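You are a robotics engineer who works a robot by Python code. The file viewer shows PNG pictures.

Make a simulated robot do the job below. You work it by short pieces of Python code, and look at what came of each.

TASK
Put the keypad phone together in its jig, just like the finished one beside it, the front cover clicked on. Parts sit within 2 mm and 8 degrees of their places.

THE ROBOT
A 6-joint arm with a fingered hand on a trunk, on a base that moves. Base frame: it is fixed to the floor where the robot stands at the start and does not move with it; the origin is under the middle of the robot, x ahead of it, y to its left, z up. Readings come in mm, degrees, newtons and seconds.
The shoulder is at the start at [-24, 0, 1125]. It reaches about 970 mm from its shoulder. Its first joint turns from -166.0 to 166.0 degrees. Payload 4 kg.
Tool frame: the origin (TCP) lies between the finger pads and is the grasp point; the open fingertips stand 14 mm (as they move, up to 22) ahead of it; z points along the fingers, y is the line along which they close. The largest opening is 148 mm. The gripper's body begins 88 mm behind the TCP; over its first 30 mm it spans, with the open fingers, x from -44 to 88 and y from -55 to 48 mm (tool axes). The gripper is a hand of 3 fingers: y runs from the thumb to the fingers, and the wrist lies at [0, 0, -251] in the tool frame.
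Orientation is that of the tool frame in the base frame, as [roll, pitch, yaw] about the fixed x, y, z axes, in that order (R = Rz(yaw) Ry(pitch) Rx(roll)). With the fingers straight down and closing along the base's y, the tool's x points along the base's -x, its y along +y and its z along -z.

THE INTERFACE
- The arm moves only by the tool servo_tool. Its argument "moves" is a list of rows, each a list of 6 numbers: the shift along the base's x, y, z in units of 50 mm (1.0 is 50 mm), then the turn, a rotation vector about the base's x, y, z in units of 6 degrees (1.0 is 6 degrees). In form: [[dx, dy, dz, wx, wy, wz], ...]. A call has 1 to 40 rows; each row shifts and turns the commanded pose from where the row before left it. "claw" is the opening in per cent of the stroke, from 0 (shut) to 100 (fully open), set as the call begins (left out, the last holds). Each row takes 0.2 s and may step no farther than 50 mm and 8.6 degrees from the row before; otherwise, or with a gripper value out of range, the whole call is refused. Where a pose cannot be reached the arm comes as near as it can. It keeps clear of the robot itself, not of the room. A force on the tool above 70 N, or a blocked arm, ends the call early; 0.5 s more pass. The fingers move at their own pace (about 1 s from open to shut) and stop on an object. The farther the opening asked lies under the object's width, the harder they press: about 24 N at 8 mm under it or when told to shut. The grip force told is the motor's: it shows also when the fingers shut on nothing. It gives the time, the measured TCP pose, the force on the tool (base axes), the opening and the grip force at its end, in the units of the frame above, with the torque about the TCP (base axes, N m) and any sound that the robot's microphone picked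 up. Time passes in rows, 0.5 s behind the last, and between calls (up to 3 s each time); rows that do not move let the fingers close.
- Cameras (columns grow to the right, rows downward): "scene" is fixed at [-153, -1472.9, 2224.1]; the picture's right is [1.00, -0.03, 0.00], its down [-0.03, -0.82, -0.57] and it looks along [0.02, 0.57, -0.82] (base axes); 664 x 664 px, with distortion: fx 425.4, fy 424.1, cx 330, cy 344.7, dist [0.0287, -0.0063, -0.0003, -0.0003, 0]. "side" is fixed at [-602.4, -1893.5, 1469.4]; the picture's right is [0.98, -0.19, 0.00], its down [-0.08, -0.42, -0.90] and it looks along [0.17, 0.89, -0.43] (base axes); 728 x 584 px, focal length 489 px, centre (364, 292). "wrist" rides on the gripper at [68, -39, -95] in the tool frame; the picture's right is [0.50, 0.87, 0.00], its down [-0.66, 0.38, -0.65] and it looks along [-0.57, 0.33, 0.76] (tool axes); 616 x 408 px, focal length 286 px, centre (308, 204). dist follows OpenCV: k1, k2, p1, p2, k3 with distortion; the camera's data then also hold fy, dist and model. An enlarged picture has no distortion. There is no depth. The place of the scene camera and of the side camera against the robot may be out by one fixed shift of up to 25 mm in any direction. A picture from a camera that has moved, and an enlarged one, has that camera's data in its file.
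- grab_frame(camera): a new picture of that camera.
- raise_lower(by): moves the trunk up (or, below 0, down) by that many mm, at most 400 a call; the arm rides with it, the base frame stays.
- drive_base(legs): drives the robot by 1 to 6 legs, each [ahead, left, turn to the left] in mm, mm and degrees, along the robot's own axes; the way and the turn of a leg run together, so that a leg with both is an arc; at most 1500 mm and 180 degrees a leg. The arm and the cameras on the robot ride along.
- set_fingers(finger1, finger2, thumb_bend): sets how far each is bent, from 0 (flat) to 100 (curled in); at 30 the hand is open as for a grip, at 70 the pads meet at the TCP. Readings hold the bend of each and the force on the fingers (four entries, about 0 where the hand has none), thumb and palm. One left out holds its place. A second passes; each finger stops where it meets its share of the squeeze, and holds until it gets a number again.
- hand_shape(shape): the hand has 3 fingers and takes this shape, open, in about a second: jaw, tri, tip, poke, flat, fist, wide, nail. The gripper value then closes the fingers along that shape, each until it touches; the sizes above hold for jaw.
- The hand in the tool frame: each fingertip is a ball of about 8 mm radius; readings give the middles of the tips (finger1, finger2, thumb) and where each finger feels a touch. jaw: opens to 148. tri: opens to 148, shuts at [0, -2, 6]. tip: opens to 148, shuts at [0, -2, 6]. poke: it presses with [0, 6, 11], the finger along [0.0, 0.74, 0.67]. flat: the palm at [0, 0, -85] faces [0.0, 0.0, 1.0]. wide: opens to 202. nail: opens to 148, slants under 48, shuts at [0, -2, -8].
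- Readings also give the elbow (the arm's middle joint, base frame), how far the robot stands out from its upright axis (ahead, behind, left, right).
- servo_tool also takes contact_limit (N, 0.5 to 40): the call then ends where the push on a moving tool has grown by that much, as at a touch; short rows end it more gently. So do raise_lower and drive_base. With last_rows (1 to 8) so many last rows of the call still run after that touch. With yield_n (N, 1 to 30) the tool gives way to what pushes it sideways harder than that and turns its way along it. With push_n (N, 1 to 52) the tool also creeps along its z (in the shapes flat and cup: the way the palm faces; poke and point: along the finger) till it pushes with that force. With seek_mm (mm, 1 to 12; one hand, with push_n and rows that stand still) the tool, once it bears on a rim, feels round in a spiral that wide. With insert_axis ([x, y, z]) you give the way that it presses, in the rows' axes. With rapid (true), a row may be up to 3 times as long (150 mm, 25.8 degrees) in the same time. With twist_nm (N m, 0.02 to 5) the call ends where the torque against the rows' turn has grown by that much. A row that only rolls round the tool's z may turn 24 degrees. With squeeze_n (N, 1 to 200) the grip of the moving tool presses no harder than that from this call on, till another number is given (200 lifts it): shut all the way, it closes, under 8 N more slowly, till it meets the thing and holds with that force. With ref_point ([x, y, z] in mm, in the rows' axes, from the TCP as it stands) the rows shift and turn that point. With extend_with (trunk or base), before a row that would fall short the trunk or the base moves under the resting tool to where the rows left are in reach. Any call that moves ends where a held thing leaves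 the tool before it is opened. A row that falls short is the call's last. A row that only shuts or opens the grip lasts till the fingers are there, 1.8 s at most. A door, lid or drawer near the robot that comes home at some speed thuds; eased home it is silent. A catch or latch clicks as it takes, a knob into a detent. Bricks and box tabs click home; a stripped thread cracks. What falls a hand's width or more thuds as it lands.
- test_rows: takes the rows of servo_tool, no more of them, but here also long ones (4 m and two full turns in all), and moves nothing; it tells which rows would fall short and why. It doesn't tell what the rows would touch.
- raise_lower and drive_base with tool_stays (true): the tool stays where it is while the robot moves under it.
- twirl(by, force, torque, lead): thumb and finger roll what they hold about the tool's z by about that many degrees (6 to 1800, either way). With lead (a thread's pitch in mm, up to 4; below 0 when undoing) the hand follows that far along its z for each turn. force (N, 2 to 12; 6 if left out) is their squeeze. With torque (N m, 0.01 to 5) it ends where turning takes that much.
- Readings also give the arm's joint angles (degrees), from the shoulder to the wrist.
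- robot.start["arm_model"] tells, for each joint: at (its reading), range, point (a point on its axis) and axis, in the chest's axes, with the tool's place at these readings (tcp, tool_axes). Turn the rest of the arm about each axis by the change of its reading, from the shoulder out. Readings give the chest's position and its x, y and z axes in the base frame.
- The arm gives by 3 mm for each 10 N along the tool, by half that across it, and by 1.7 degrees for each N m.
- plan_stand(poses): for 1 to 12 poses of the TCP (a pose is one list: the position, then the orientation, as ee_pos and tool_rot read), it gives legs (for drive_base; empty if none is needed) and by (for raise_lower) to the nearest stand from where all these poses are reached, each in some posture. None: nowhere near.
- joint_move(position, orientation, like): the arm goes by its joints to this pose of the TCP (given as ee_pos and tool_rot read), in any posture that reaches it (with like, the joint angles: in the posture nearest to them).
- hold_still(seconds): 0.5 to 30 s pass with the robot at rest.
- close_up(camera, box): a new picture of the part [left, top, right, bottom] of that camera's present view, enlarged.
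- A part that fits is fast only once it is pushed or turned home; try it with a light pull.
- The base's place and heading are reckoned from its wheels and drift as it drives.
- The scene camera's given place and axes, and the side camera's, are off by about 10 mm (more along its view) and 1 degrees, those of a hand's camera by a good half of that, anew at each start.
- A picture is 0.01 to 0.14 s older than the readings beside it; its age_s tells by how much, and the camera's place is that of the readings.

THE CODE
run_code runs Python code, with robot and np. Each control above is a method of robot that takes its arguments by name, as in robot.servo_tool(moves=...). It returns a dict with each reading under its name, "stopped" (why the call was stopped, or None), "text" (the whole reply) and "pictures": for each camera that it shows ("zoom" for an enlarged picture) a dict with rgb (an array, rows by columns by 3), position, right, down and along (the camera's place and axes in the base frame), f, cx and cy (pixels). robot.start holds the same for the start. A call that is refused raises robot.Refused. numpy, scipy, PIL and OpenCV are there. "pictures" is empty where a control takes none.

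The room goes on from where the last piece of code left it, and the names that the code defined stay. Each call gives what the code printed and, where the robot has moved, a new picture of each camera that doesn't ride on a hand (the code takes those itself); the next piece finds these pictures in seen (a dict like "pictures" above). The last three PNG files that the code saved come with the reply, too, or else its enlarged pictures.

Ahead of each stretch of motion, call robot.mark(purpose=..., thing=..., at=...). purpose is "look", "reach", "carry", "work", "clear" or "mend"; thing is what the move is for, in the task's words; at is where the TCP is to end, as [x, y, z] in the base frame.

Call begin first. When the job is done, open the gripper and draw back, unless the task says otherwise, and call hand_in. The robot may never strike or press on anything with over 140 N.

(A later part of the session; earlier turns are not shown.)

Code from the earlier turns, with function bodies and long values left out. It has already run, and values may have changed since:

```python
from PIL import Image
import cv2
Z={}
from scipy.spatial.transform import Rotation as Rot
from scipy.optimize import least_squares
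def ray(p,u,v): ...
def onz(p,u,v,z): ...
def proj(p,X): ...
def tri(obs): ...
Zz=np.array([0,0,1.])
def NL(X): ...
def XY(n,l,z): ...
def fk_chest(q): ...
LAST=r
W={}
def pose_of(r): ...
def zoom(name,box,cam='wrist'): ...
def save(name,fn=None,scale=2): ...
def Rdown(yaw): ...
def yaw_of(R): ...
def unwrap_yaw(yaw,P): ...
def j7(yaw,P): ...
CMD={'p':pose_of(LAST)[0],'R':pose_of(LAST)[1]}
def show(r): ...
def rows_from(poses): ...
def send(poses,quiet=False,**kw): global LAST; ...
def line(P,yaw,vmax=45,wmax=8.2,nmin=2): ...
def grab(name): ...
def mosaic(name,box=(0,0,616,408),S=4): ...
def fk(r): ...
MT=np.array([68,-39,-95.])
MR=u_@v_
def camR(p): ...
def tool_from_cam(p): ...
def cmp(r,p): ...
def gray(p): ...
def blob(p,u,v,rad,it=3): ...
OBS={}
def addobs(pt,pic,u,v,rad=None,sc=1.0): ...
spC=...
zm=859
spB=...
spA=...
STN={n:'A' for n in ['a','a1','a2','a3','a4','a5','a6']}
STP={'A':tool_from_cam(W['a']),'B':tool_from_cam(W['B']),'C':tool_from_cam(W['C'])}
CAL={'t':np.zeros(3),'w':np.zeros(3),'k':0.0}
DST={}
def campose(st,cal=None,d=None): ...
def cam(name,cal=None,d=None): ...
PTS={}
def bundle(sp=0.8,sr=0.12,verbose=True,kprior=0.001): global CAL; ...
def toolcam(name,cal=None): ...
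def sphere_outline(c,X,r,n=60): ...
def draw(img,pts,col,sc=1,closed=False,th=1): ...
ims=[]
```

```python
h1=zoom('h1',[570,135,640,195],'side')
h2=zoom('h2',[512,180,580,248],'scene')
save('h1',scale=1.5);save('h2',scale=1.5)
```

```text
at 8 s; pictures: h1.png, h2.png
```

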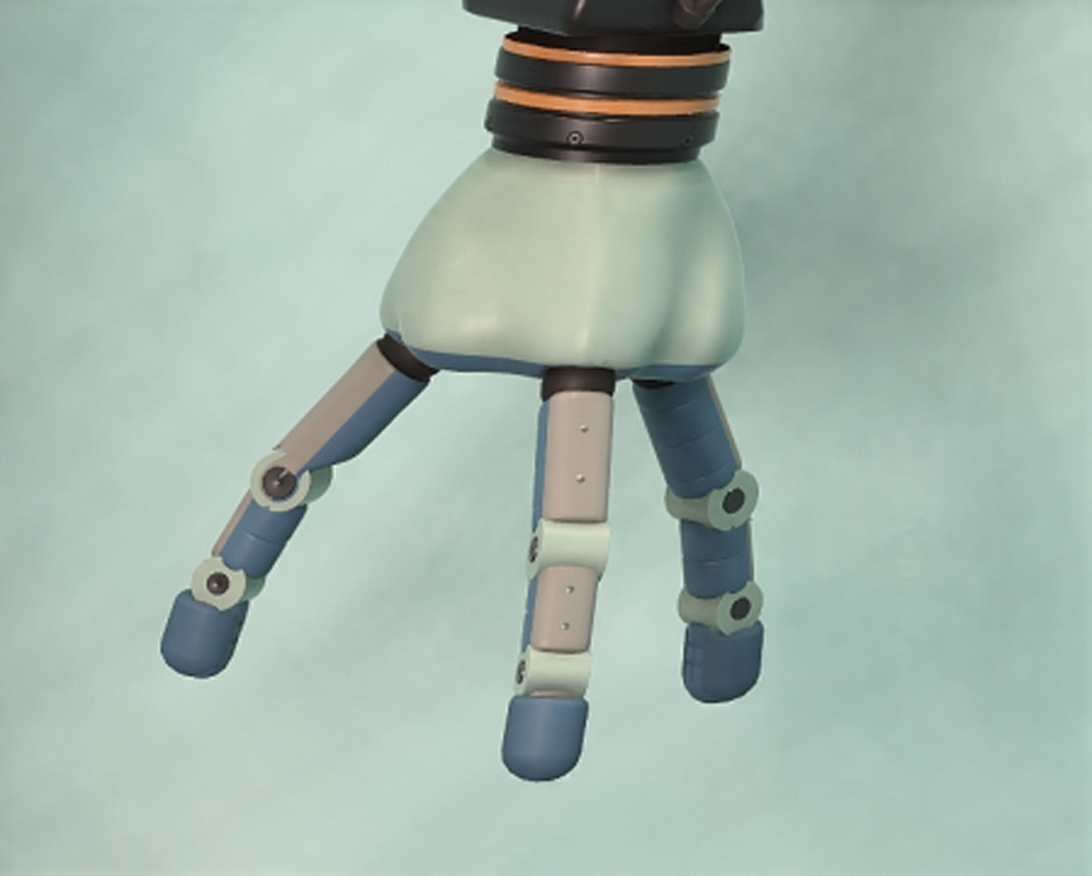

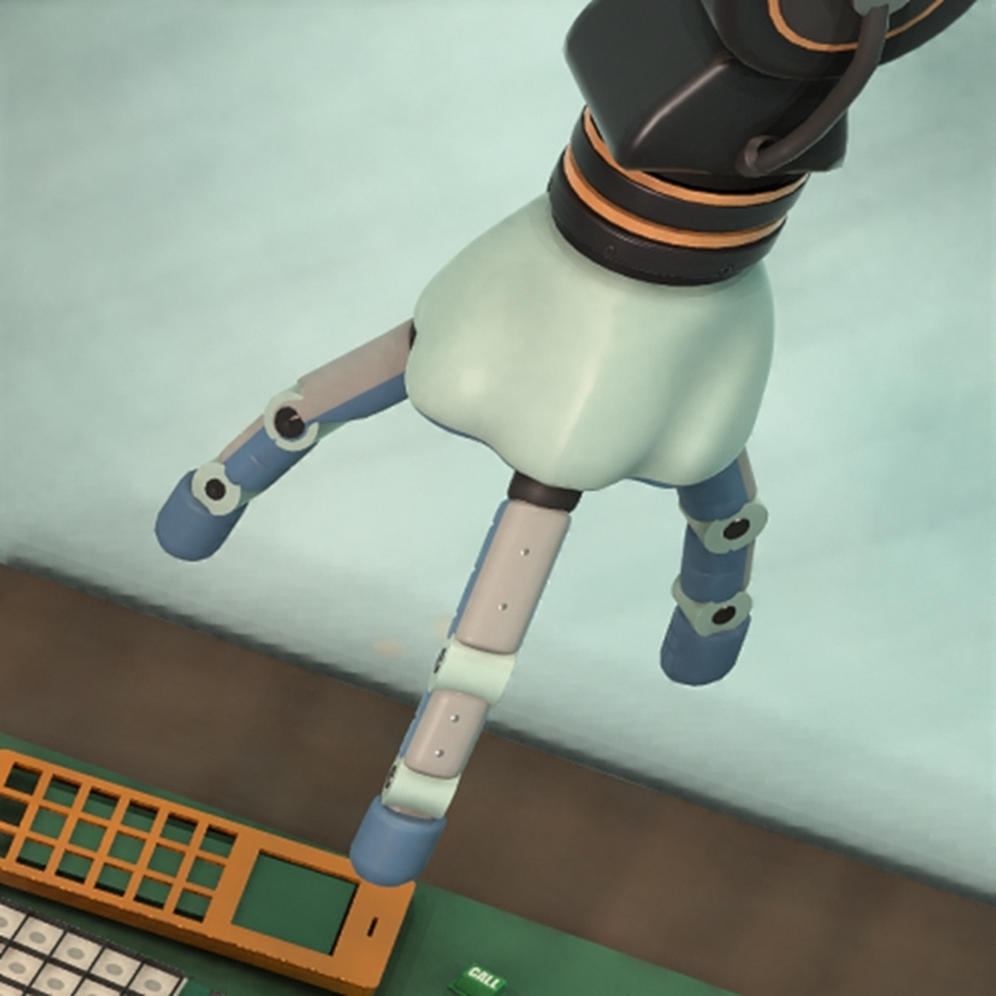

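```python
def frame(n,l,ang,z=0):
    a=np.radians(ang-33);ex=np.array([np.cos(a),np.sin(a),0]);ey=np.array([-np.sin(a),np.cos(a),0])
    return XY(n,l,z),np.array([ex,ey,Zz]).T
def ortho(name,F,z,xr,yr,sc=8,grid=10,c=None):
    """top view in frame F at height z: picture right = +x of F, up = +y"""
    c=c or cam(name);O,R=F
    xs=xr[0]+(np.arange(int((xr[1]-xr[0])*sc))+.5)/sc;ys=yr[1]-(np.arange(int((yr[1]-yr[0])*sc))+.5)/sc
    xx,yy=np.meshgrid(xs,ys);X=O+xx[...,None]*R[:,0]+yy[...,None]*R[:,1]+z*R[:,2]
    uv=proj(c,X.reshape(-1,3)).reshape(xx.shape+(2,)).astype(np.float32)-0.5
    im=cv2.remap(c['rgb'],uv[...,0],uv[...,1],cv2.INTER_CUBIC)
    if grid:
        ov=im.copy()
        for g in np.arange(np.ceil(xr[0]/grid)*grid,xr[1],grid):
            u=int(round((g-xr[0])*sc));cv2.line(ov,(u,0),(u,im.shape[0]),(255,255,0),1);cv2.putText(im,f'{g:g}',(u+2,12),0,0.4,(255,255,0),1);cv2.putText(ov,f'{g:g}',(u+2,12),0,0.4,(255,255,0),1)
        for g in np.arange(np.ceil(yr[0]/grid)*grid,yr[1],grid):
            v=int(round((yr[1]-g)*sc));cv2.line(ov,(0,v),(im.shape[1],v),(255,255,0),1);cv2.putText(im,f'{g:g}',(2,v-2),0,0.4,(255,255,0),1);cv2.putText(ov,f'{g:g}',(2,v-2),0,0.4,(255,255,0),1)
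        im=cv2.addWeighted(im,0.65,ov,0.35,0)
    return im
def T3(*obs,sc=None):
    o=[]
    for n,u,v in obs:
        s={'B':.8,'C':.8}.get(n,2 if n[0]=='a' else 1) if sc is None else sc
        o.append((cam(n),u/s,v/s))
    X,e=tri(o);return NL(X),e
FB=frame(625.9,410.7,-3.98)
Image.fromarray(np.vstack([ortho(n,FB,861.5,(-45,105),(-35,35),sc=7) for n in ['C','a3']])).save('o1.png')
FJ=frame(660,320,0)
Image.fromarray(np.vstack([ortho(n,FJ,863,(-90,90),(-40,40),sc=6) for n in ['C','a2','B']])).save('o2.png')
print('jig platform corner',T3(('C',222,678),('a2',905,330)))
print('jig base corner',T3(('C',190,597),('a2',962,336)),T3(('C',818,668),('a2',162,658),('B',821,618)))
print('jig arm/platform',T3(('C',303,685),('a2',808,390),('B',764,170)),T3(('C',697,728),('a2',300,597),('B',780,555)))
print('cover corner',T3(('C',762,60),('a3',439,558)),T3(('C',588,43),('a3',575,506),('B',1318,320)))
print('fin window',T3(('C',670,962),('a6',488,631),('B',461,608)),T3(('C',767,974),('a6',308,712),('B',481,692)),T3(('C',651,1039),('a6',390,409),('B',333,619)))
print('disp',T3(('C',1171,217),('a5',816,503),('B',1180,693)),T3(('C',1343,239),('a5',665,562),('B',1169,781)),T3(('a5',892,627),('B',1325,679)),T3(('a5',747,679),('B',1302,767)))
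```

```text
jig platform corner (array([595.78, 331.19, 861.63]), [1.0, 1.0])
jig base corner (array([584.84, 345.88, 849.18]), [0.1, 0.1]) (array([746.84, 346.24, 848.96]), [0.2, 0.1, 0.3])
jig arm/platform (array([615.74, 333.59, 864.32]), [0.2, 0.2, 0.3]) (array([715.29, 333.55, 864.43]), [0.5, 0.5, 0.4])
cover corner (array([702.29, 477.39, 854.17]), [0.7, 0.7]) (array([670.83, 475.66, 854.26]), [0.3, 0.5, 0.2])
fin window (array([724.89, 235.75, 856.33]), [0.3, 0.2, 0.3]) (array([756.36, 235.08, 856.62]), [0.4, 0.3, 0.5]) (array([724.27, 195.95, 856.07]), [0.1, 0.1, 0.2])
disp (array([788.6 , 462.57, 853.27]), [0.8, 0.5, 0.9]) (array([824.32, 463.91, 854.68]), [0.4, 0.1, 0.3]) (array([787.18, 506.82, 854.48]), [0.1, 0.1]) (array([822.67, 507.64, 855.34]), [0.2, 0.2])
at 8 s; pictures: o1.png, o2.png
```

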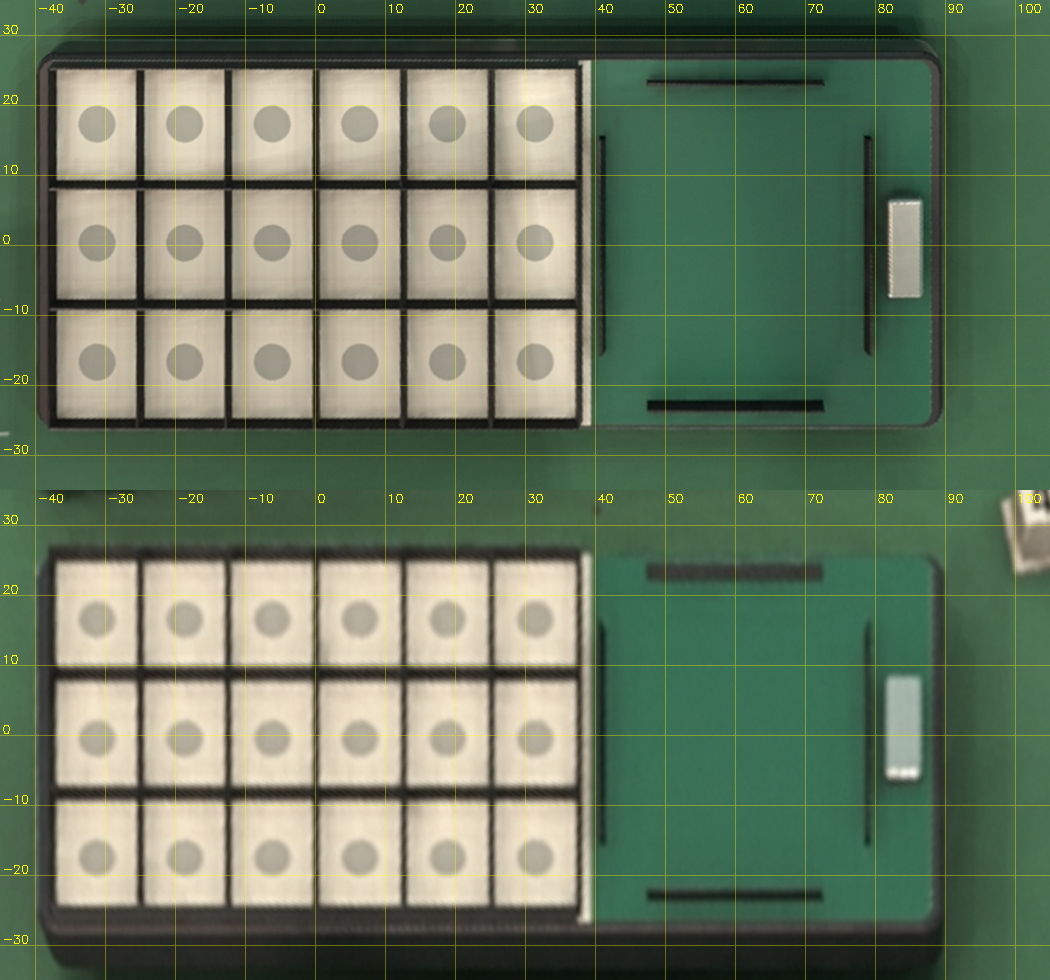

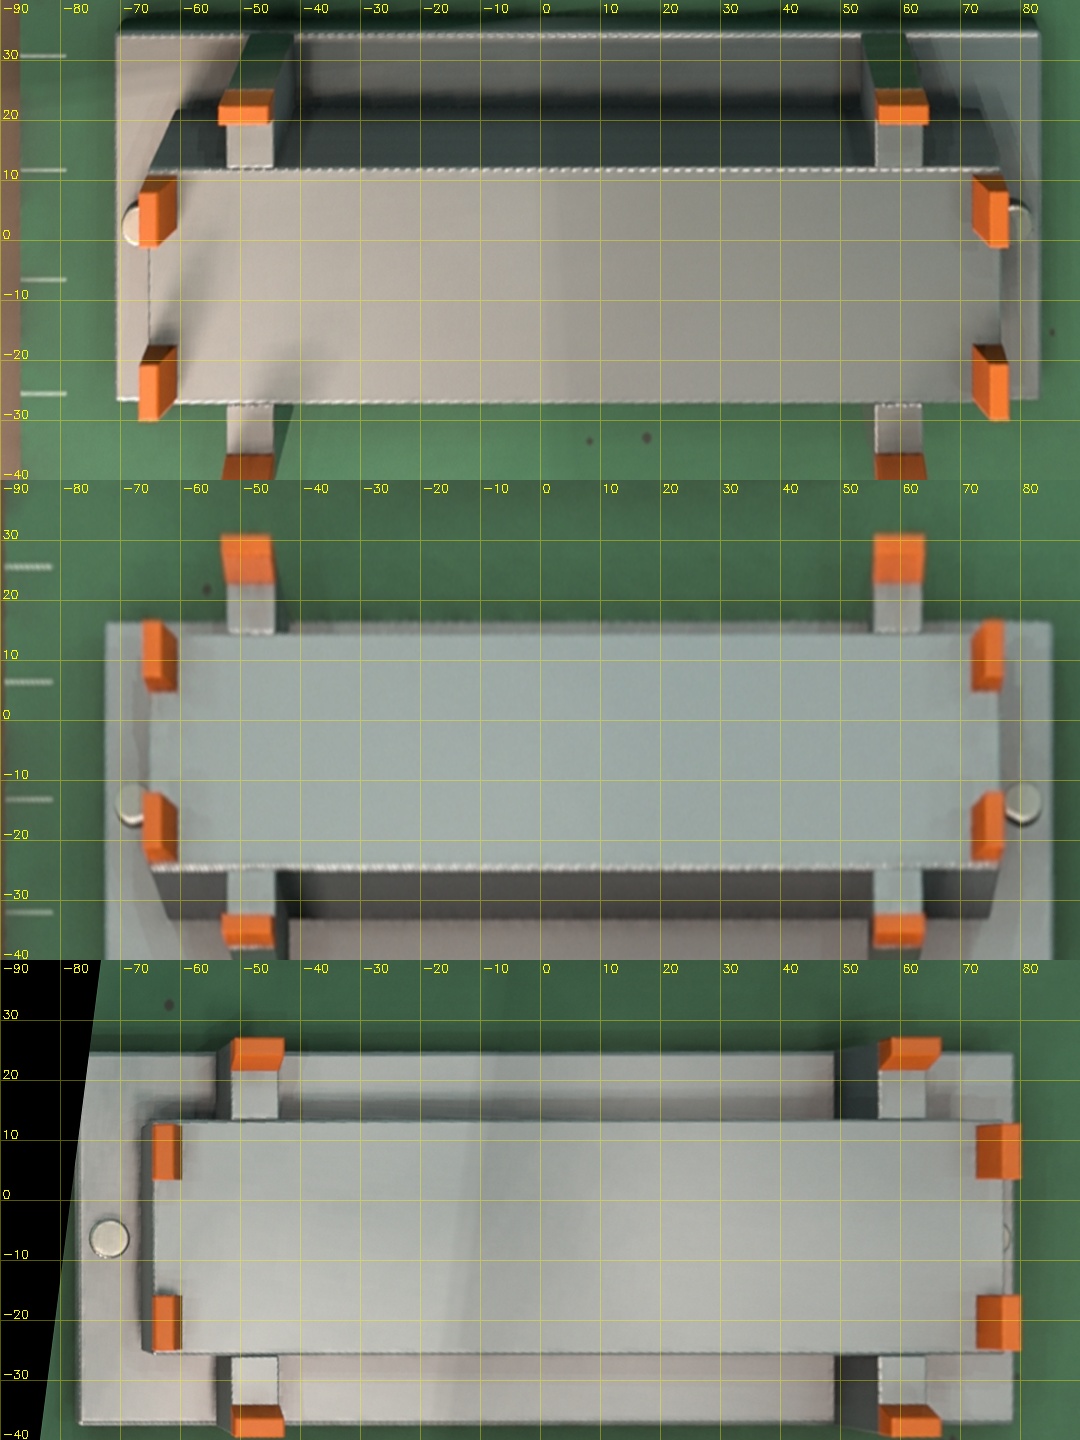

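```python
def station(name,box=(150,0,470,280),S=4):
    q=mosaic(name,box,S);q['r']=LAST;q['cmd']=(CMD['p'].copy(),CMD['R'].copy())
    STN[name]=name;STP[name]=tool_from_cam(q);return q
O,R=FB
BC=O+25*R[:,0]
P=BC-13.5*R[:,1]+Zz*925
robot.mark(purpose='reach',thing='phone body',at=(P-Zz*55).tolist())
r=send(line(P,-37),claw=65)
print(r['fingertips'],r['bend'],r['joint angles'])
q=station('D',(60,0,560,340),S=3);cmp(LAST,q);save('D',scale=1)
```

```text
t 10.0 stop None pos [759.9, -22.0, 926.8] NL [649.29 395.42 926.8 ] rot [-180.0, 0.1, -37.2] F [-0.8, -0.1, -0.4] M [0.0, -0.01, -0.03] gap 96.6 gf 0.0 ff [0.0, 0.0, 0.0, 0.0, 0.0, 0.1]
   err [-0.56  0.27  1.8 ] [ 0.06  0.08 -0.2 ] rows 10
[[47.7, 27.9, 5.8], [-49.3, 27.8, 5.5], [-0.3, -55.4, 6.8]] [44.0, 44.0, 44.0] [2.8, 18.2, 0.0, 121.0, 0.9, 33.2, 123.4]
   read [759.9 -22.  926.8] [ 0.06  0.08 -0.2 ]
   fk [760.06 -23.16 926.94] [ 0.12 -0.02 -0.14]
   cam [760.96 -19.9  925.51] [ 0.12 -0.01 -0.18]
   cmd [760.46 -22.27 925.  ] [0. 0. 0.]
at 10 s; pictures: scene, side, D.png
```

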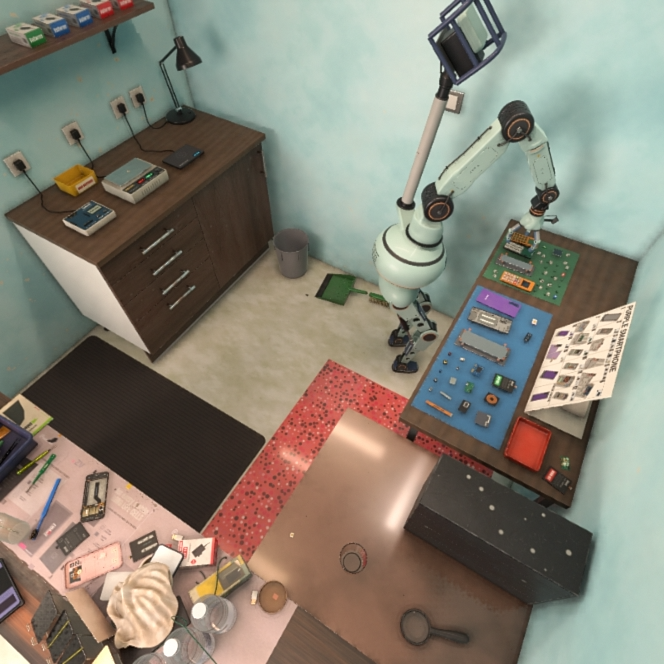

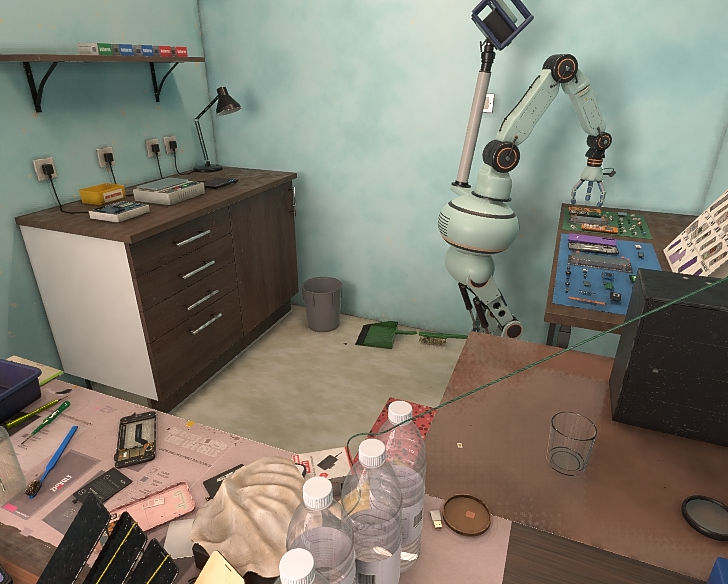

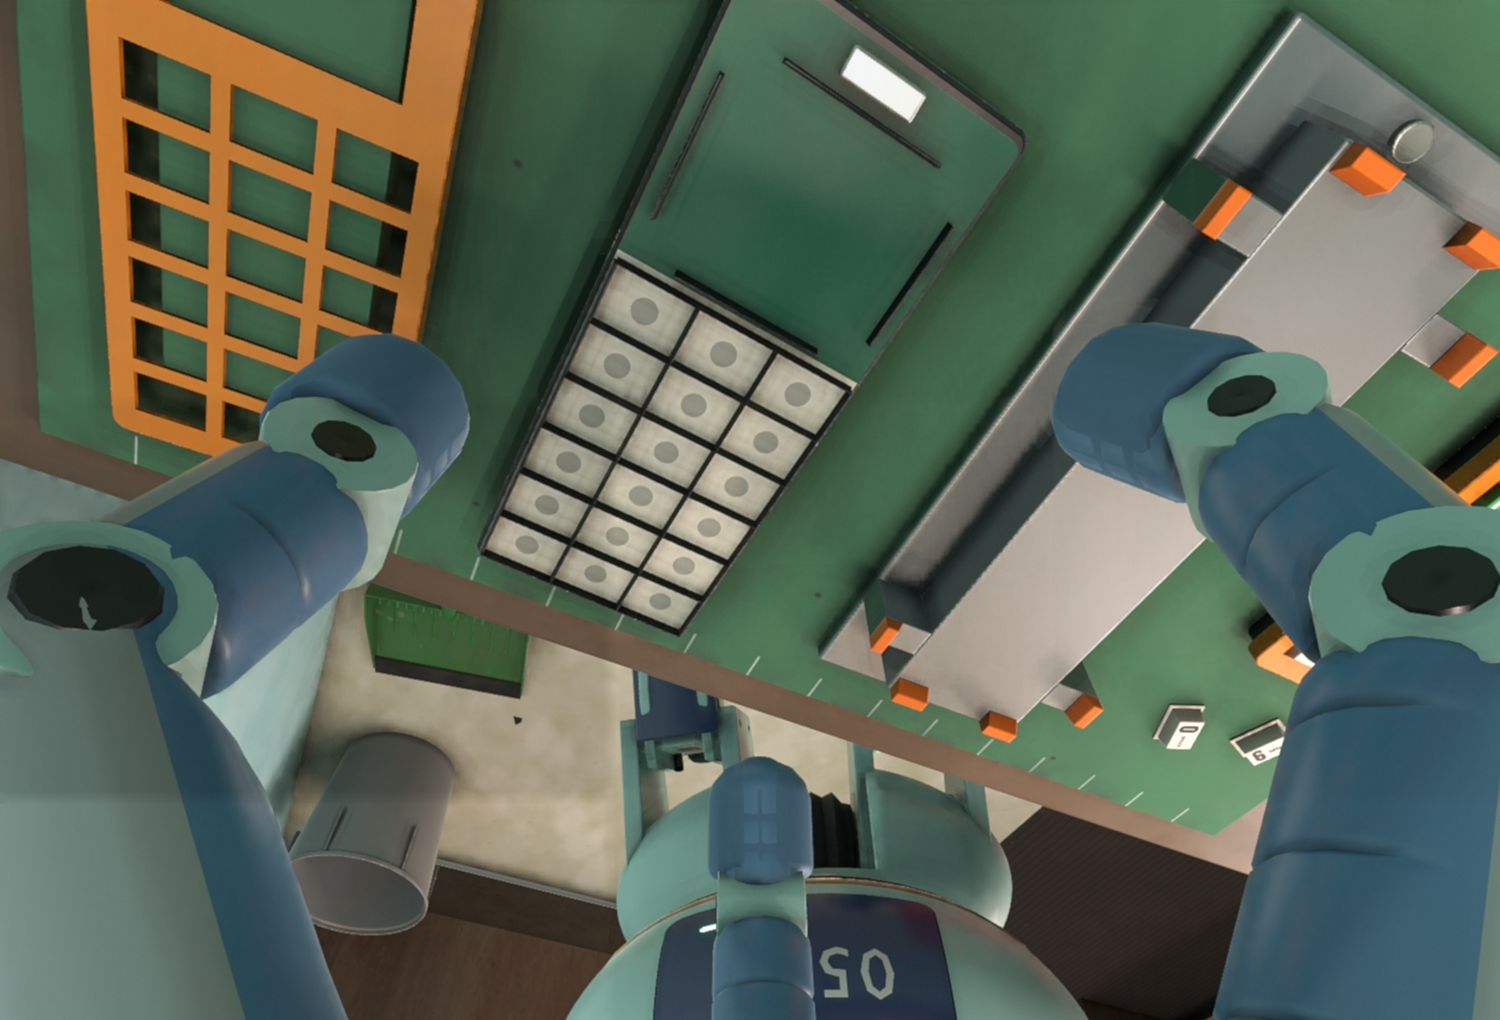

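```python
dD=[[(644,311),(723,354),(797,394)],[(617,366),(693,405),(765,442)],[(592,416),(666,452),(736,486)],[(568,462),(640,495),(709,527)],[(546,504),(617,536),(683,566)],[(526,545),(595,574),(660,601)]]
for i in range(6):
    for j in range(3): addobs(f'd{i}{j}','D',*dD[i][j],rad=19)
addobs('s1','D',517,163,rad=9);addobs('s7','D',818,595,rad=8);addobs('s0','D',475,504,rad=6);addobs('s15','D',1053,758,rad=6)
OBS['s8'].pop('B');OBS.pop('s17')
ZM=bundle()
def fit_grid(pre='d'):
    A=np.array([[(2.5-i),(1-j)] for i in range(6) for j in range(3)]);X=np.array([NL(PTS[f'{pre}{i}{j}']) for i in range(6) for j in range(3)])
    M=np.linalg.lstsq(np.c_[A,np.ones(18)],X,rcond=None)[0]
    print('centre',M[2],'pitch',np.linalg.norm(M[0]),np.linalg.norm(M[1]),'ang',np.degrees(np.arctan2(M[0,1],M[0,0])),np.degrees(np.arctan2(M[1,1],M[1,0]))-90,'slope',M[:2,2])
    return M
M=fit_grid()
for s in 'BCD':
    print(s,'true-cmd',STP[s][0]+DST[s][:3]-W[s]['cmd'][0],'true-read',STP[s][0]+DST[s][:3]-pose_of(W[s]['r'])[0],'true-fk',STP[s][0]+DST[s][:3]-fk(W[s]['r'])[0])
```

```text
cal {'t': array([ 4.35, -4.76, -0.05]), 'w': array([ 0.36, -0.23,  0.36]), 'k': np.float64(-7.842126475893954e-05)} zmat 845.056591861001 sd [0.86 0.87 5.   0.07 0.19 0.22 0.   5.13] rms mm 0.05387240878182375
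A [-0.02  0.   -0.23 -0.04  0.04  0.01]
B [-0.19 -0.47 -0.23  0.04 -0.05 -0.02]
C [ 0.66  0.46  0.01 -0.06  0.06 -0.01]
D [-0.41  0.    0.46  0.01 -0.05  0.  ]
[('d01', 'C', np.float64(0.37)), ('s8', 'a4', np.float64(0.17)), ('d01', 'a3', np.float64(0.15)), ('d10', 'C', np.float64(0.1)), ('d50', 'a3', np.float64(0.09)), ('d41', 'D', np.float64(0.09))]
centre [627.27 411.58 861.13] pitch 12.516743642493111 17.031353679181013 ang -4.383953818456071 -4.391694145050465 slope [0.   0.01]
B true-cmd [ 0.8   3.   -0.21] true-read [ 0.54  0.63 -1.21] true-fk [ 1.24  1.92 -0.7 ]
C true-cmd [ 1.03  1.95 -1.21] true-read [ 0.36  2.89 -0.41] true-fk [ 0.69  2.93 -0.39]
D true-cmd [0.1  2.38 0.97] true-read [ 0.65  2.11 -0.83] true-fk [ 0.5   3.27 -0.97]
at 10 s; pictures: none, as the robot has not moved
```

```python
OFF=np.array([0.6,2.4,0.0]);CMD['p']=CMD['p']+OFF
zoom('t1',[130,100,250,180]);zoom('t2',[395,95,515,175]);zoom('t3',[265,240,365,306])
ims=[]
for n in ['t1','t2','t3']:
    im=cv2.resize(W[n]['rgb'],None,fx=1.2,fy=1.2,interpolation=cv2.INTER_CUBIC)
    for tz,col in ((-5,(255,0,0)),(0,(255,255,0)),(5,(0,255,255))):
        c=toolcam(n,dict(CAL,t=CAL['t']+[0,0,tz]))
        for T in W[n]['tips']: draw(im,sphere_outline(c,T,8),col,sc=1.2)
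    ims.append(im)
Image.fromarray(np.vstack(ims)).save('tips.png')
zoom('h1',[565,165,625,213],'side');save('h1',scale=1.5)
```

```text
at 10 s; pictures: tips.png, h1.png
```

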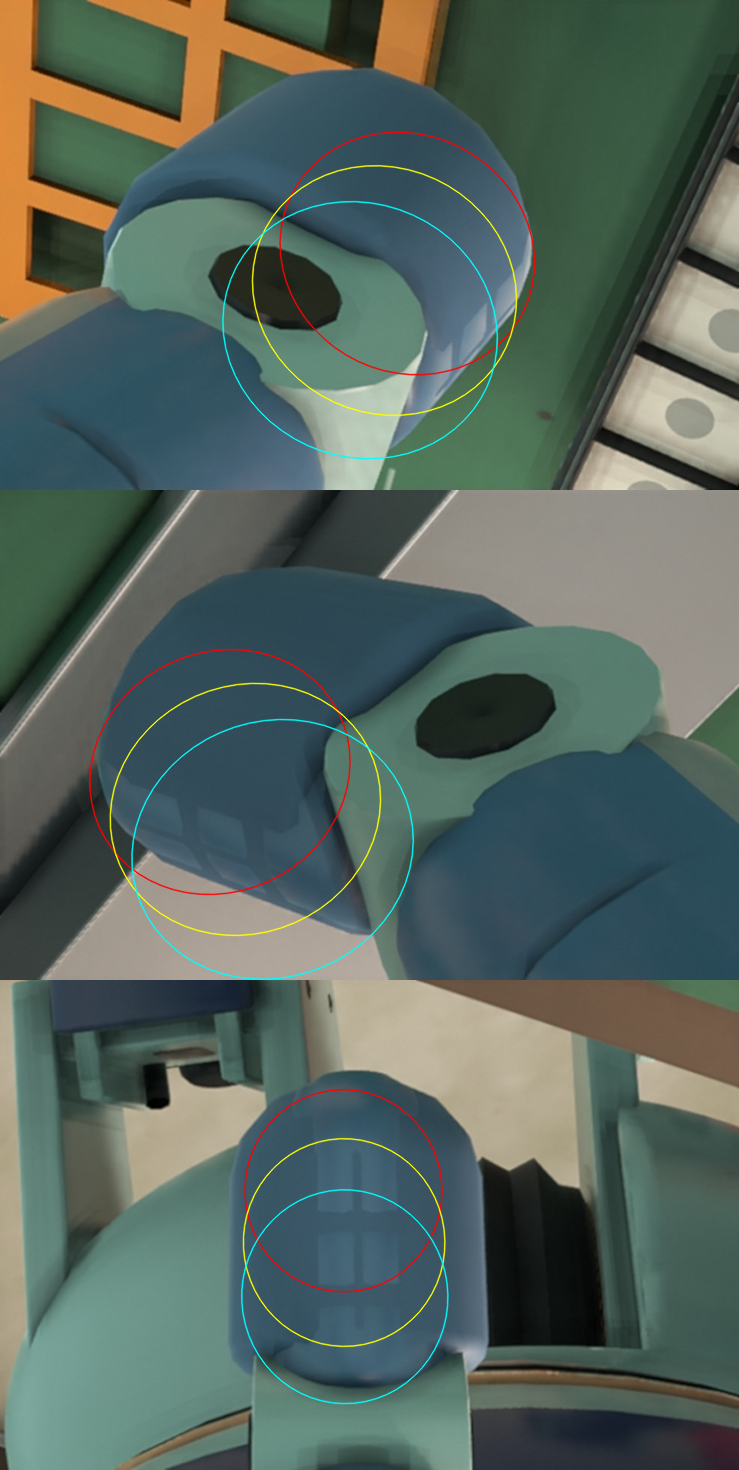

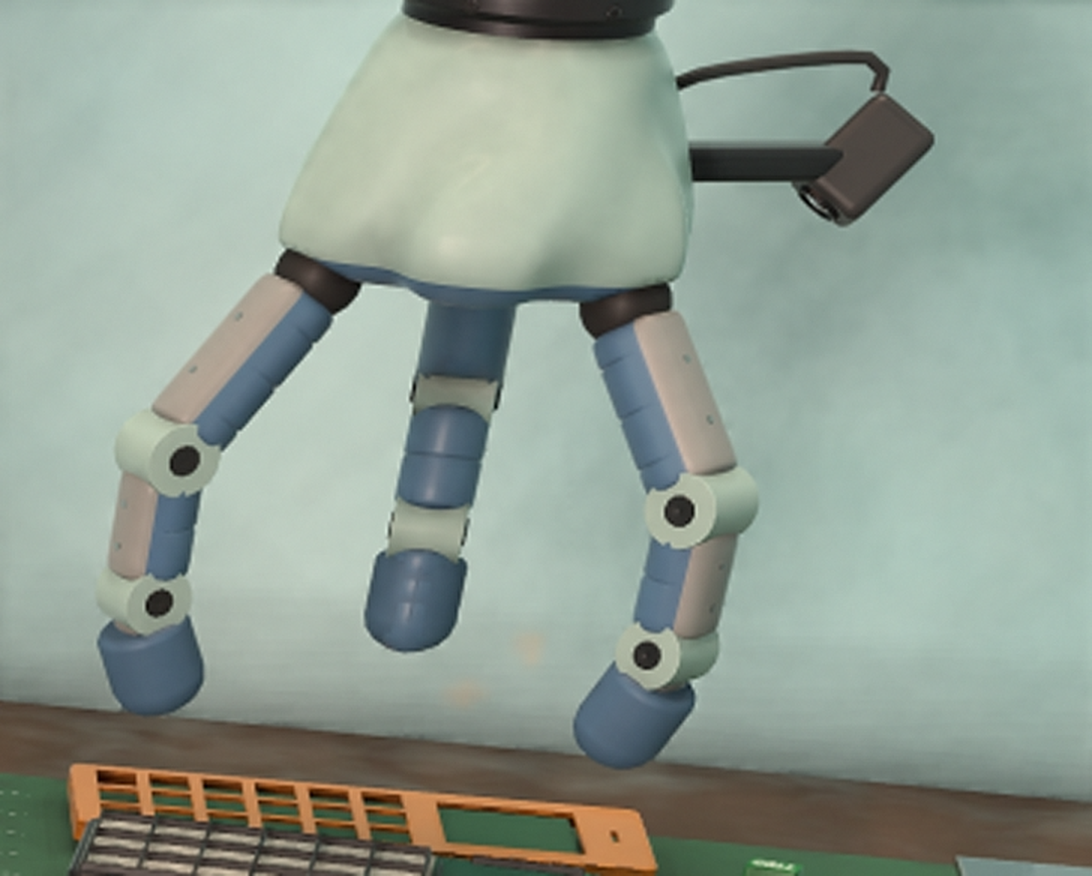

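```python
import inspect
TZ=-5.5
def bundle(sp=0.8,sr=0.1,verbose=True,kprior=0.0005):
    global CAL
    names=[k for k,v in OBS.items() if len({STN[n] for n in v})>=2]
    sts=sorted({STN[n] for k in names for n in OBS[k]})
    X0=np.array([tri([(cam(n),*uv) for n,uv in OBS[k].items()])[0] for k in names])
    ob=[(i,sts.index(STN[n]),(uv[0]-W[n]['cx'])/W[n]['f'],(uv[1]-W[n]['cy'])/W[n]['f'],k,n) for i,k in enumerate(names) for n,uv in OBS[k].items()]
    ii=np.array([o[0] for o in ob]);jj=np.array([o[1] for o in ob]);uv=np.array([o[2:4] for o in ob])
    ns=len(sts)
    mat=np.array([i for i,k in enumerate(names) if k[0]=='s'],int)
    def unpack(x): return {'t':x[:3],'w':x[3:6],'k':x[6]},x[8:8+6*ns].reshape(ns,6),x[8+6*ns:].reshape(-1,3)
    def res(x,raw=False):
        cal,d,X=unpack(x)
        cp=[campose(s,cal,d[i]) for i,s in enumerate(sts)]
        C=np.array([c[0] for c in cp]);Rc=np.array([c[1] for c in cp])
        v=np.einsum('nij,ni->nj',Rc[jj],X[ii]-C[jj])
        e=(v[:,:2]/v[:,2:]*(1+cal['k'])-uv)
        if raw: return e*v[:,2:]
        return np.r_[(e/3e-4).ravel(),(d[:,:3]/sp).ravel(),(d[:,3:]/sr).ravel(),cal['t'][:2]/5,(cal['t'][2]-TZ)/0.05,cal['w']/0.7,cal['k']/kprior,(X[mat,2]-x[7])/0.1]
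    x0=np.r_[CAL['t'],CAL['w'],CAL['k'],850,np.concatenate([DST.get(s,np.zeros(6)) for s in sts]),X0.ravel()]
    s=least_squares(res,x0,loss='soft_l1',f_scale=2.0,x_scale='jac')
    cal,d,X=unpack(s.x);CAL=cal
    for i,st in enumerate(sts): DST[st]=d[i]
    for i,k in enumerate(names): PTS[k]=X[i]
    e=res(s.x,True);en=np.linalg.norm(e,axis=1)
    cov=np.linalg.pinv(s.jac.T@s.jac)
    if verbose:
        print('cal',cal,'zmat',s.x[7],'sd',np.sqrt(np.diag(cov))[:8],'rms mm',np.sqrt((en**2).mean()))
        for i,st in enumerate(sts): print(st,d[i])
        print([(ob[i][4],ob[i][5],round(float(en[i]),2)) for i in np.argsort(-en)[:6]])
    return s.x[7]
CAL['t'][2]=TZ
OBS['d01'].pop('C')
ZM=bundle();M=fit_grid()
FB=frame(M[2,0],M[2,1],-4.39)
def sideF(F,y):
    O,R=F;return O+R[:,1]*y+Zz*ZM,np.array([R[:,0],Zz,-R[:,1]]).T
Z['sb']=zoom('a_side',[562,205,615,225],'side')
ims=[ortho('a3',sideF(FB,-27),0,(-45,95),(-2,22),sc=9,grid=5),ortho('C',sideF(FB,27),0,(-45,95),(-2,22),sc=9,grid=5)]
FF=frame(700,221,-1)
ims.append(ortho('C',sideF(FF,29),0,(-70,70),(-2,22),sc=9,grid=5))
Image.fromarray(np.vstack(ims)).save('o1.png');save('a_side',scale=1.5)
```

```text
cal {'t': array([ 4.36, -4.79, -5.5 ]), 'w': array([ 0.36, -0.23,  0.36]), 'k': np.float64(-1.7580372549924125e-05)} zmat 850.50261684221 sd [0.86 0.86 0.05 0.06 0.19 0.22 0.   1.13] rms mm 0.03878020536425542
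A [-0.03 -0.01 -0.25 -0.03  0.04  0.01]
B [-0.17 -0.46 -0.19  0.04 -0.04 -0.02]
C [ 0.64  0.47 -0.   -0.07  0.06 -0.01]
D [-0.41  0.    0.46  0.02 -0.04  0.  ]
[('s8', 'a4', 0.18), ('d10', 'C', 0.1), ('d50', 'a3', 0.09), ('d41', 'D', 0.09), ('d01', 'a3', 0.08), ('d41', 'a3', 0.07)]
centre [627.26 411.59 866.57] pitch 12.520231519452135 17.031828133776013 ang -4.379135118112167 -4.387948008520041 slope [0.   0.02]
at 10 s; pictures: o1.png, a_side.png
```

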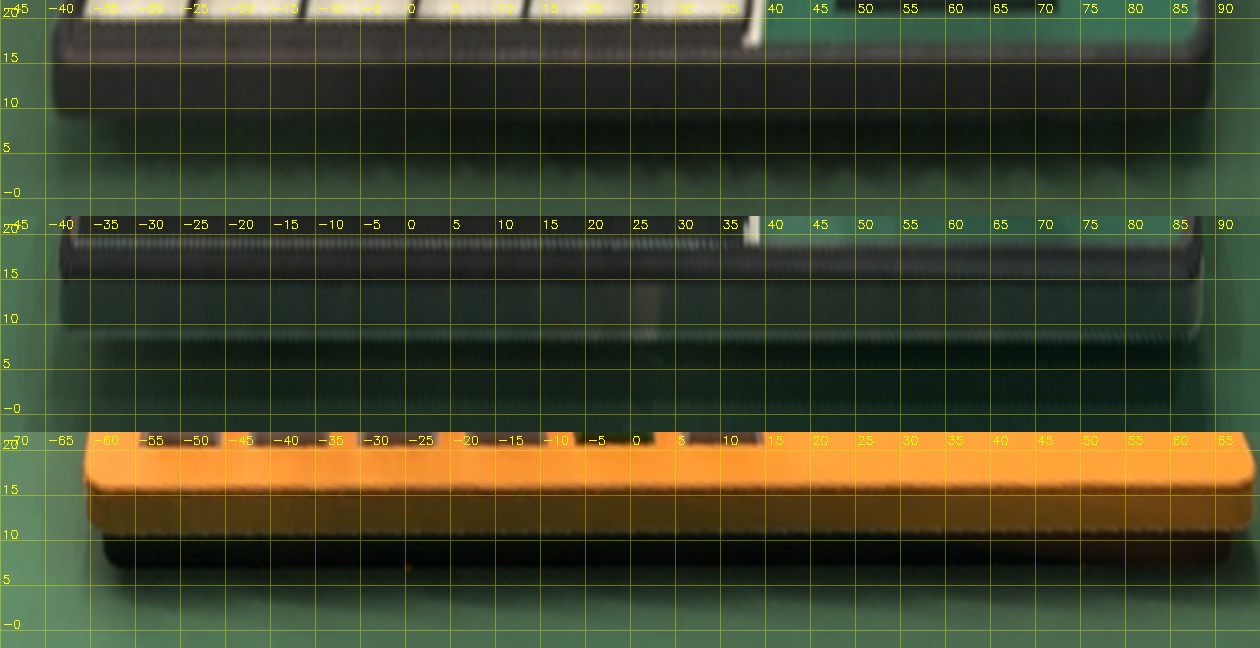

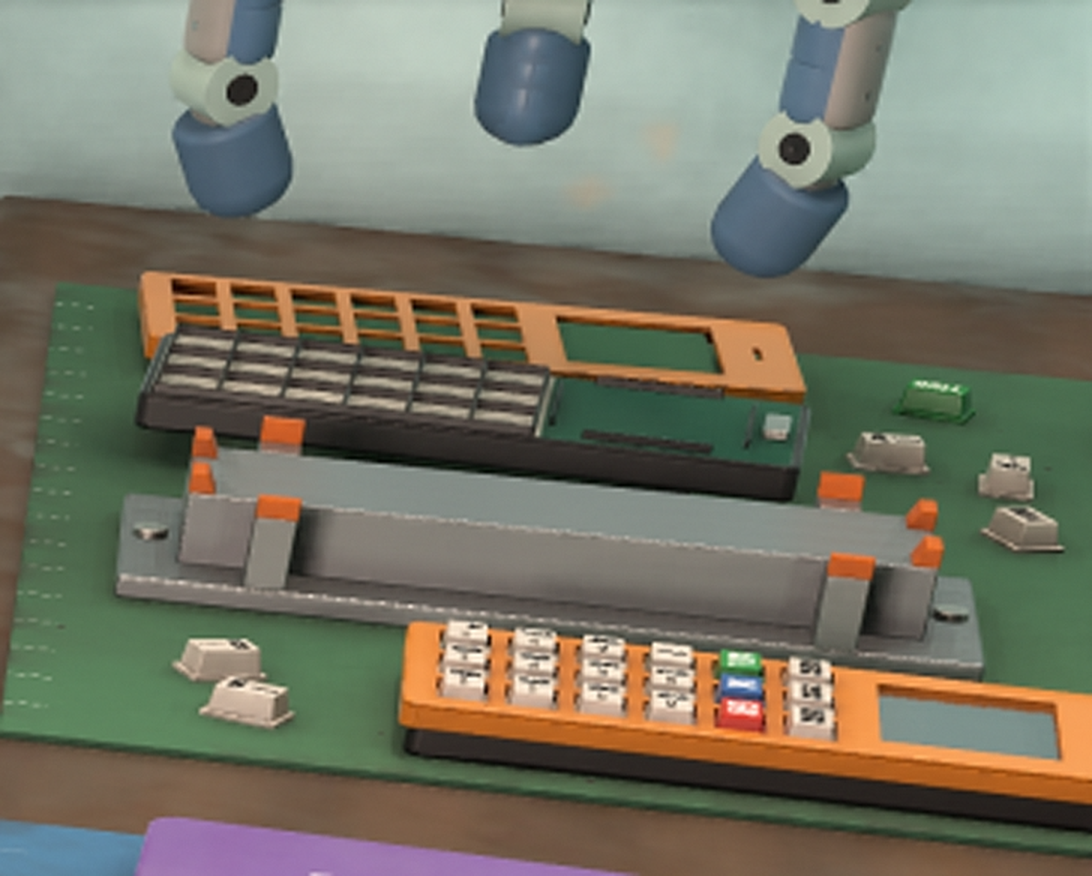

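```python
O,R=FB
BC=O+25*R[:,0]
P=BC-12.7*R[:,1]+Zz*868.5
yb=-33-4.39+0.15
robot.mark(purpose='reach',thing='phone body',at=P.tolist())
p0=CMD['p'].copy()
poses=[(np.r_[p0[:2]+(P-p0)[:2]*min(1,s*2),p0[2]+(P[2]-p0[2])*s],Rdown(yb)) for s in (0.2,0.5,0.72,0.86,0.95,1.0)]
r=send(poses)
grab('e');save('e');cmp(LAST,W['e'])
zoom('h1',[562,185,622,233],'side');save('h1',scale=1.5)
```

```text
t 11.5 stop None pos [761.8, -25.5, 870.0] NL [652.79 393.52 870.  ] rot [-179.9, 0.1, -37.0] F [-0.2, 0.2, 0.3] M [0.04, -0.02, 0.04] gap 96.6 gf 0.1 ff [0.0, 0.1, 0.1, 0.0, 0.0, 0.0]
   err [-0.58 -3.79  1.5 ] [0.14 0.02 0.24] rows 6
   read [761.8 -25.5 870. ] [0.14 0.02 0.24]
   fk [760.78 -24.97 869.13] [0.16 0.08 0.17]
   cam [761.46 -23.55 868.99] [0.21 0.04 0.22]
   cmd [762.38 -21.71 868.5 ] [0. 0. 0.]
at 12 s; pictures: scene, side, e.png, h1.png
```

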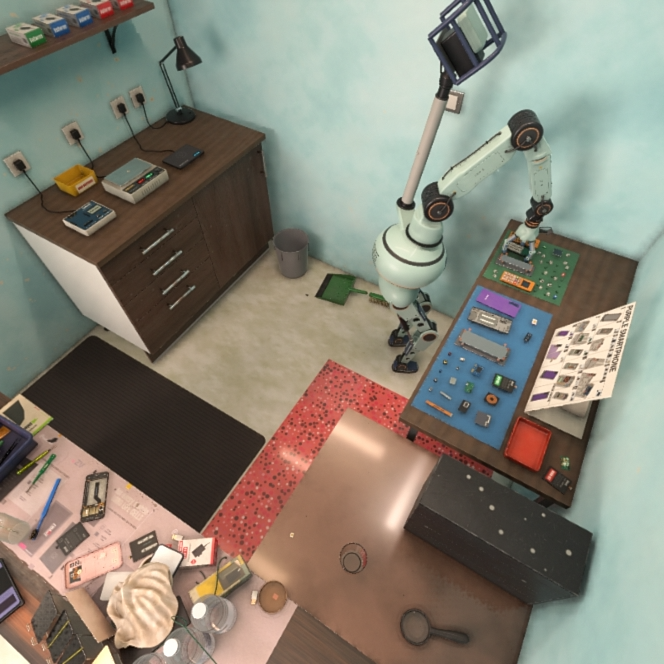

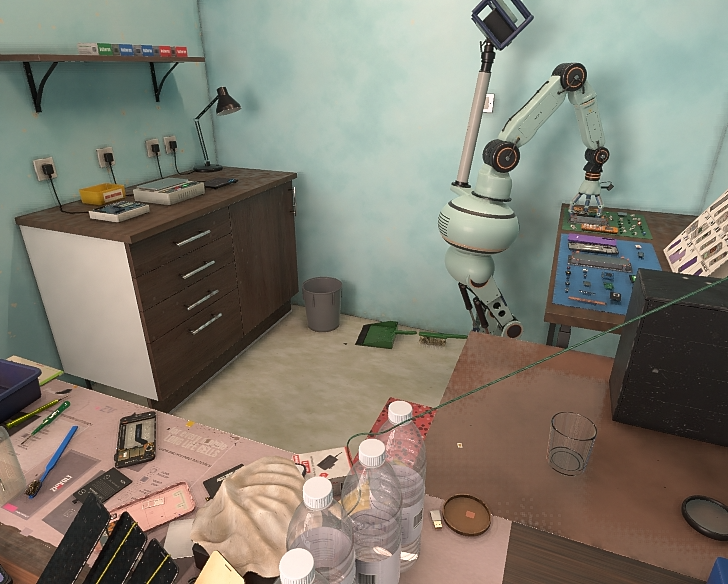

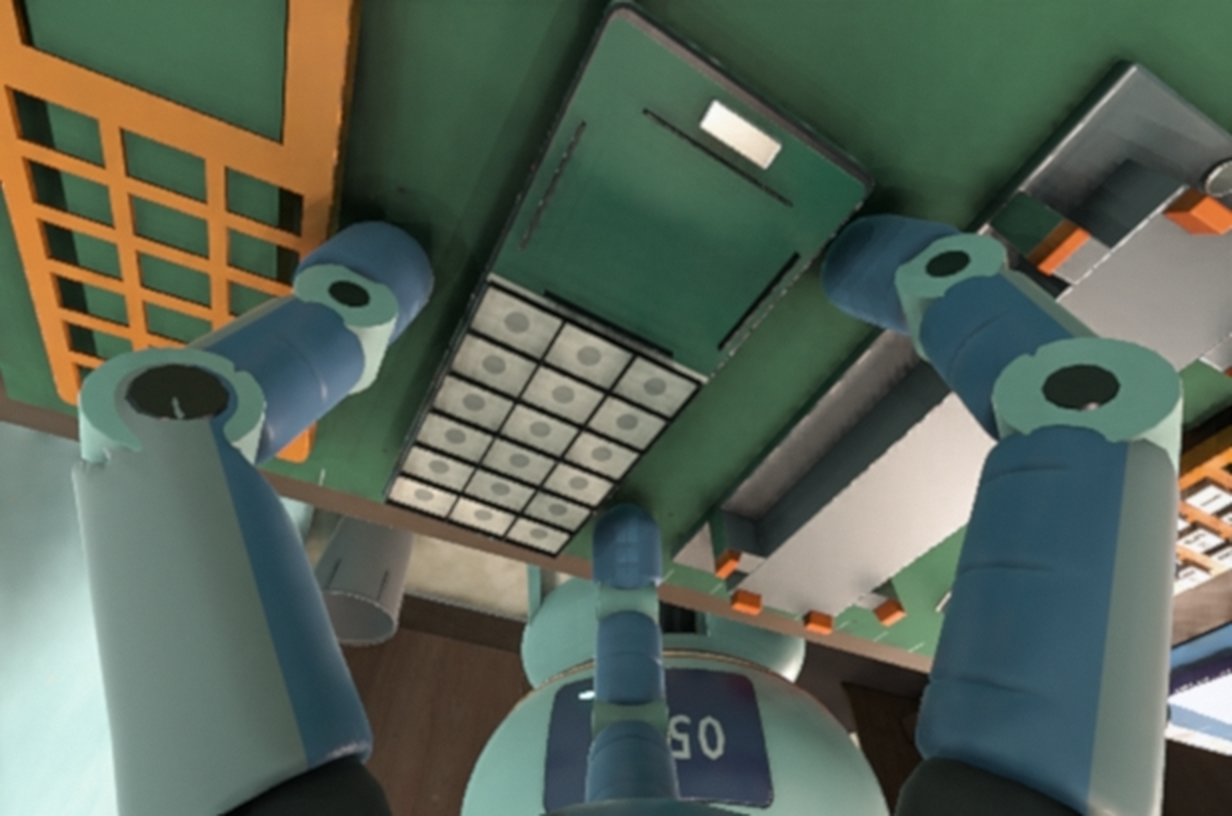

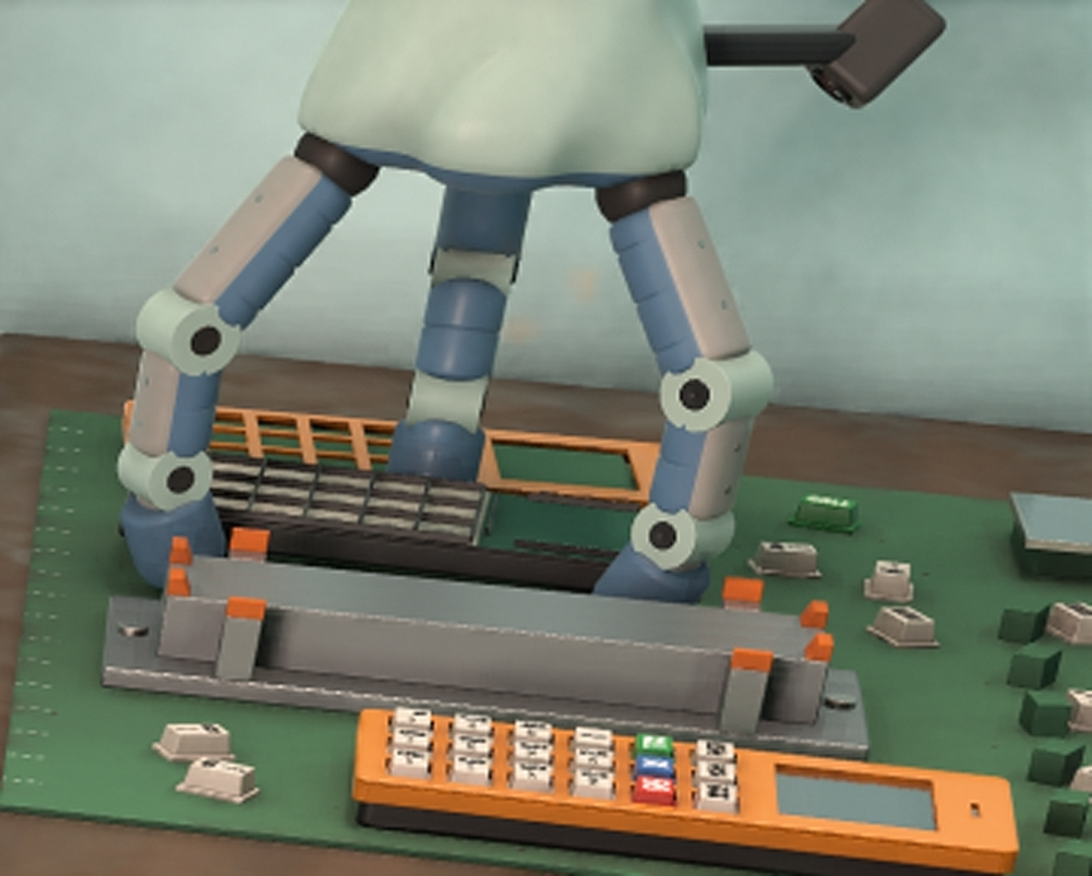

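```python
def shot(name,box=None):
    p=zoom(name,box) if box is not None else grab(name)
    p['r']=LAST;p['cmd']=(CMD['p'].copy(),CMD['R'].copy());STN[name]=name;STP[name]=tool_from_cam(p);DST.pop(name,None);return p
def truepose(name):
    st=STN[name];P,R=STP[st];d=DST.get(st,np.zeros(6));return P+d[:3],Rot.from_rotvec(d[3:],degrees=True).as_matrix()@R
def find_blobs(name,pts,rad_mm,c=None):
    c=c or cam(name);out={}
    for k,X in pts.items():
        uv=proj(c,X)[0];dist=(X-c['position'])@c['along']
        if dist<10: continue
        b=blob(W[name],*uv,rad_mm*c['f']/dist,it=4)
        if b is not None: out[k]=b
    return out
def localize(name,pts,rad_mm=3.6,sp=1.5,sr=0.12,verbose=True):
    for it in range(2):
        ob=find_blobs(name,pts,rad_mm);ks=list(ob);X=np.array([pts[k] for k in ks]);uv=np.array([ob[k] for k in ks])
        def res(d):
            c=cam(name,d=d);dist=(X-c['position'])@c['along']
            return np.r_[((proj(c,X)-uv)*dist[:,None]/c['f']/0.06).ravel(),d[:3]/sp,d[3:]/sr]
        s=least_squares(res,DST.get(STN[name],np.zeros(6)),loss='cauchy',f_scale=2)
        DST[STN[name]]=s.x
    e=np.linalg.norm(s.fun[:-6].reshape(-1,2),axis=1)*0.06
    P,R=truepose(name);pc,Rc=W[name]['cmd']
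    if verbose: print('n',len(ks),'med/max',np.median(e).round(3),e.max().round(2),'d',s.x,'| true-cmd',P-pc,Rot.from_matrix(R@Rc.T).as_rotvec(degrees=True),'true-read',P-pose_of(W[name]['r'])[0],'true-fk',P-fk(W[name]['r'])[0])
    return {k:ob[k] for k,x in zip(ks,e) if x<0.3}
shot('e1',[175,130,395,280])
DOM={k:v for k,v in PTS.items() if k[0]=='d'}
ob=localize('e1',DOM)
for k,v in ob.items(): OBS[k]['e1']=v
ZM=bundle();M=fit_grid()
for s in ['B','C','D','e1']:
    P,R=truepose(s);print(s,'true-cmd',P-W[s]['cmd'][0]-(OFF if s!='e1' else 0),'true-read',P-pose_of(W[s]['r'])[0],'true-fk',P-fk(W[s]['r'])[0],'true-cam',DST[s][:3])
```

```text
n 18 med/max 0.053 0.33 d [ 0.57  1.64 -0.96 -0.01  0.   -0.06] | true-cmd [-0.35 -0.19 -0.47] [0.2  0.04 0.16] true-read [ 0.23  3.6  -1.97] true-fk [ 1.25  3.07 -1.1 ]
cal {'t': array([ 3.66, -5.07, -5.5 ]), 'w': array([ 0.36, -0.13,  0.25]), 'k': np.float64(-2.8401526342225987e-05)} zmat 851.2513357430566 sd [0.78 0.73 0.05 0.06 0.18 0.21 0.   0.88] rms mm 0.04095600995318812
A [ 0.01  0.06 -0.38 -0.04  0.04  0.02]
B [-0.27 -0.39 -0.11  0.04 -0.03 -0.01]
C [ 0.55  0.3   0.2  -0.07  0.06  0.01]
D [-0.62 -0.81  0.84  0.02 -0.04  0.02]
e1 [ 0.32  0.85 -0.5  -0.01  0.   -0.04]
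[('s8', 'a4', 0.18), ('d10', 'C', 0.13), ('d52', 'a3', 0.12), ('d41', 'D', 0.11), ('d00', 'C', 0.08), ('d01', 'a3', 0.08)]
centre [627.11 410.9  867.29] pitch 12.494551425582923 16.99984875950355 ang -4.205018238086648 -4.242016419841335 slope [0.   0.02]
B true-cmd [ 0.13  0.68 -0.1 ] true-read [ 0.47  0.71 -1.1 ] true-fk [ 1.17  2.   -0.58] true-cam [-0.27 -0.39 -0.11]
C true-cmd [ 0.31 -0.62 -1.01] true-read [ 0.24  2.72 -0.21] true-fk [ 0.58  2.76 -0.2 ] true-cam [0.55 0.3  0.2 ]
D true-cmd [-0.72 -0.84  1.36] true-read [ 0.44  1.29 -0.44] true-fk [ 0.28  2.45 -0.59] true-cam [-0.62 -0.81  0.84]
e1 true-cmd [-0.6  -0.98 -0.01] true-read [-0.02  2.8  -1.51] true-fk [ 1.    2.28 -0.64] true-cam [ 0.32  0.85 -0.5 ]
at 12 s; pictures: 094_zoom.png
```

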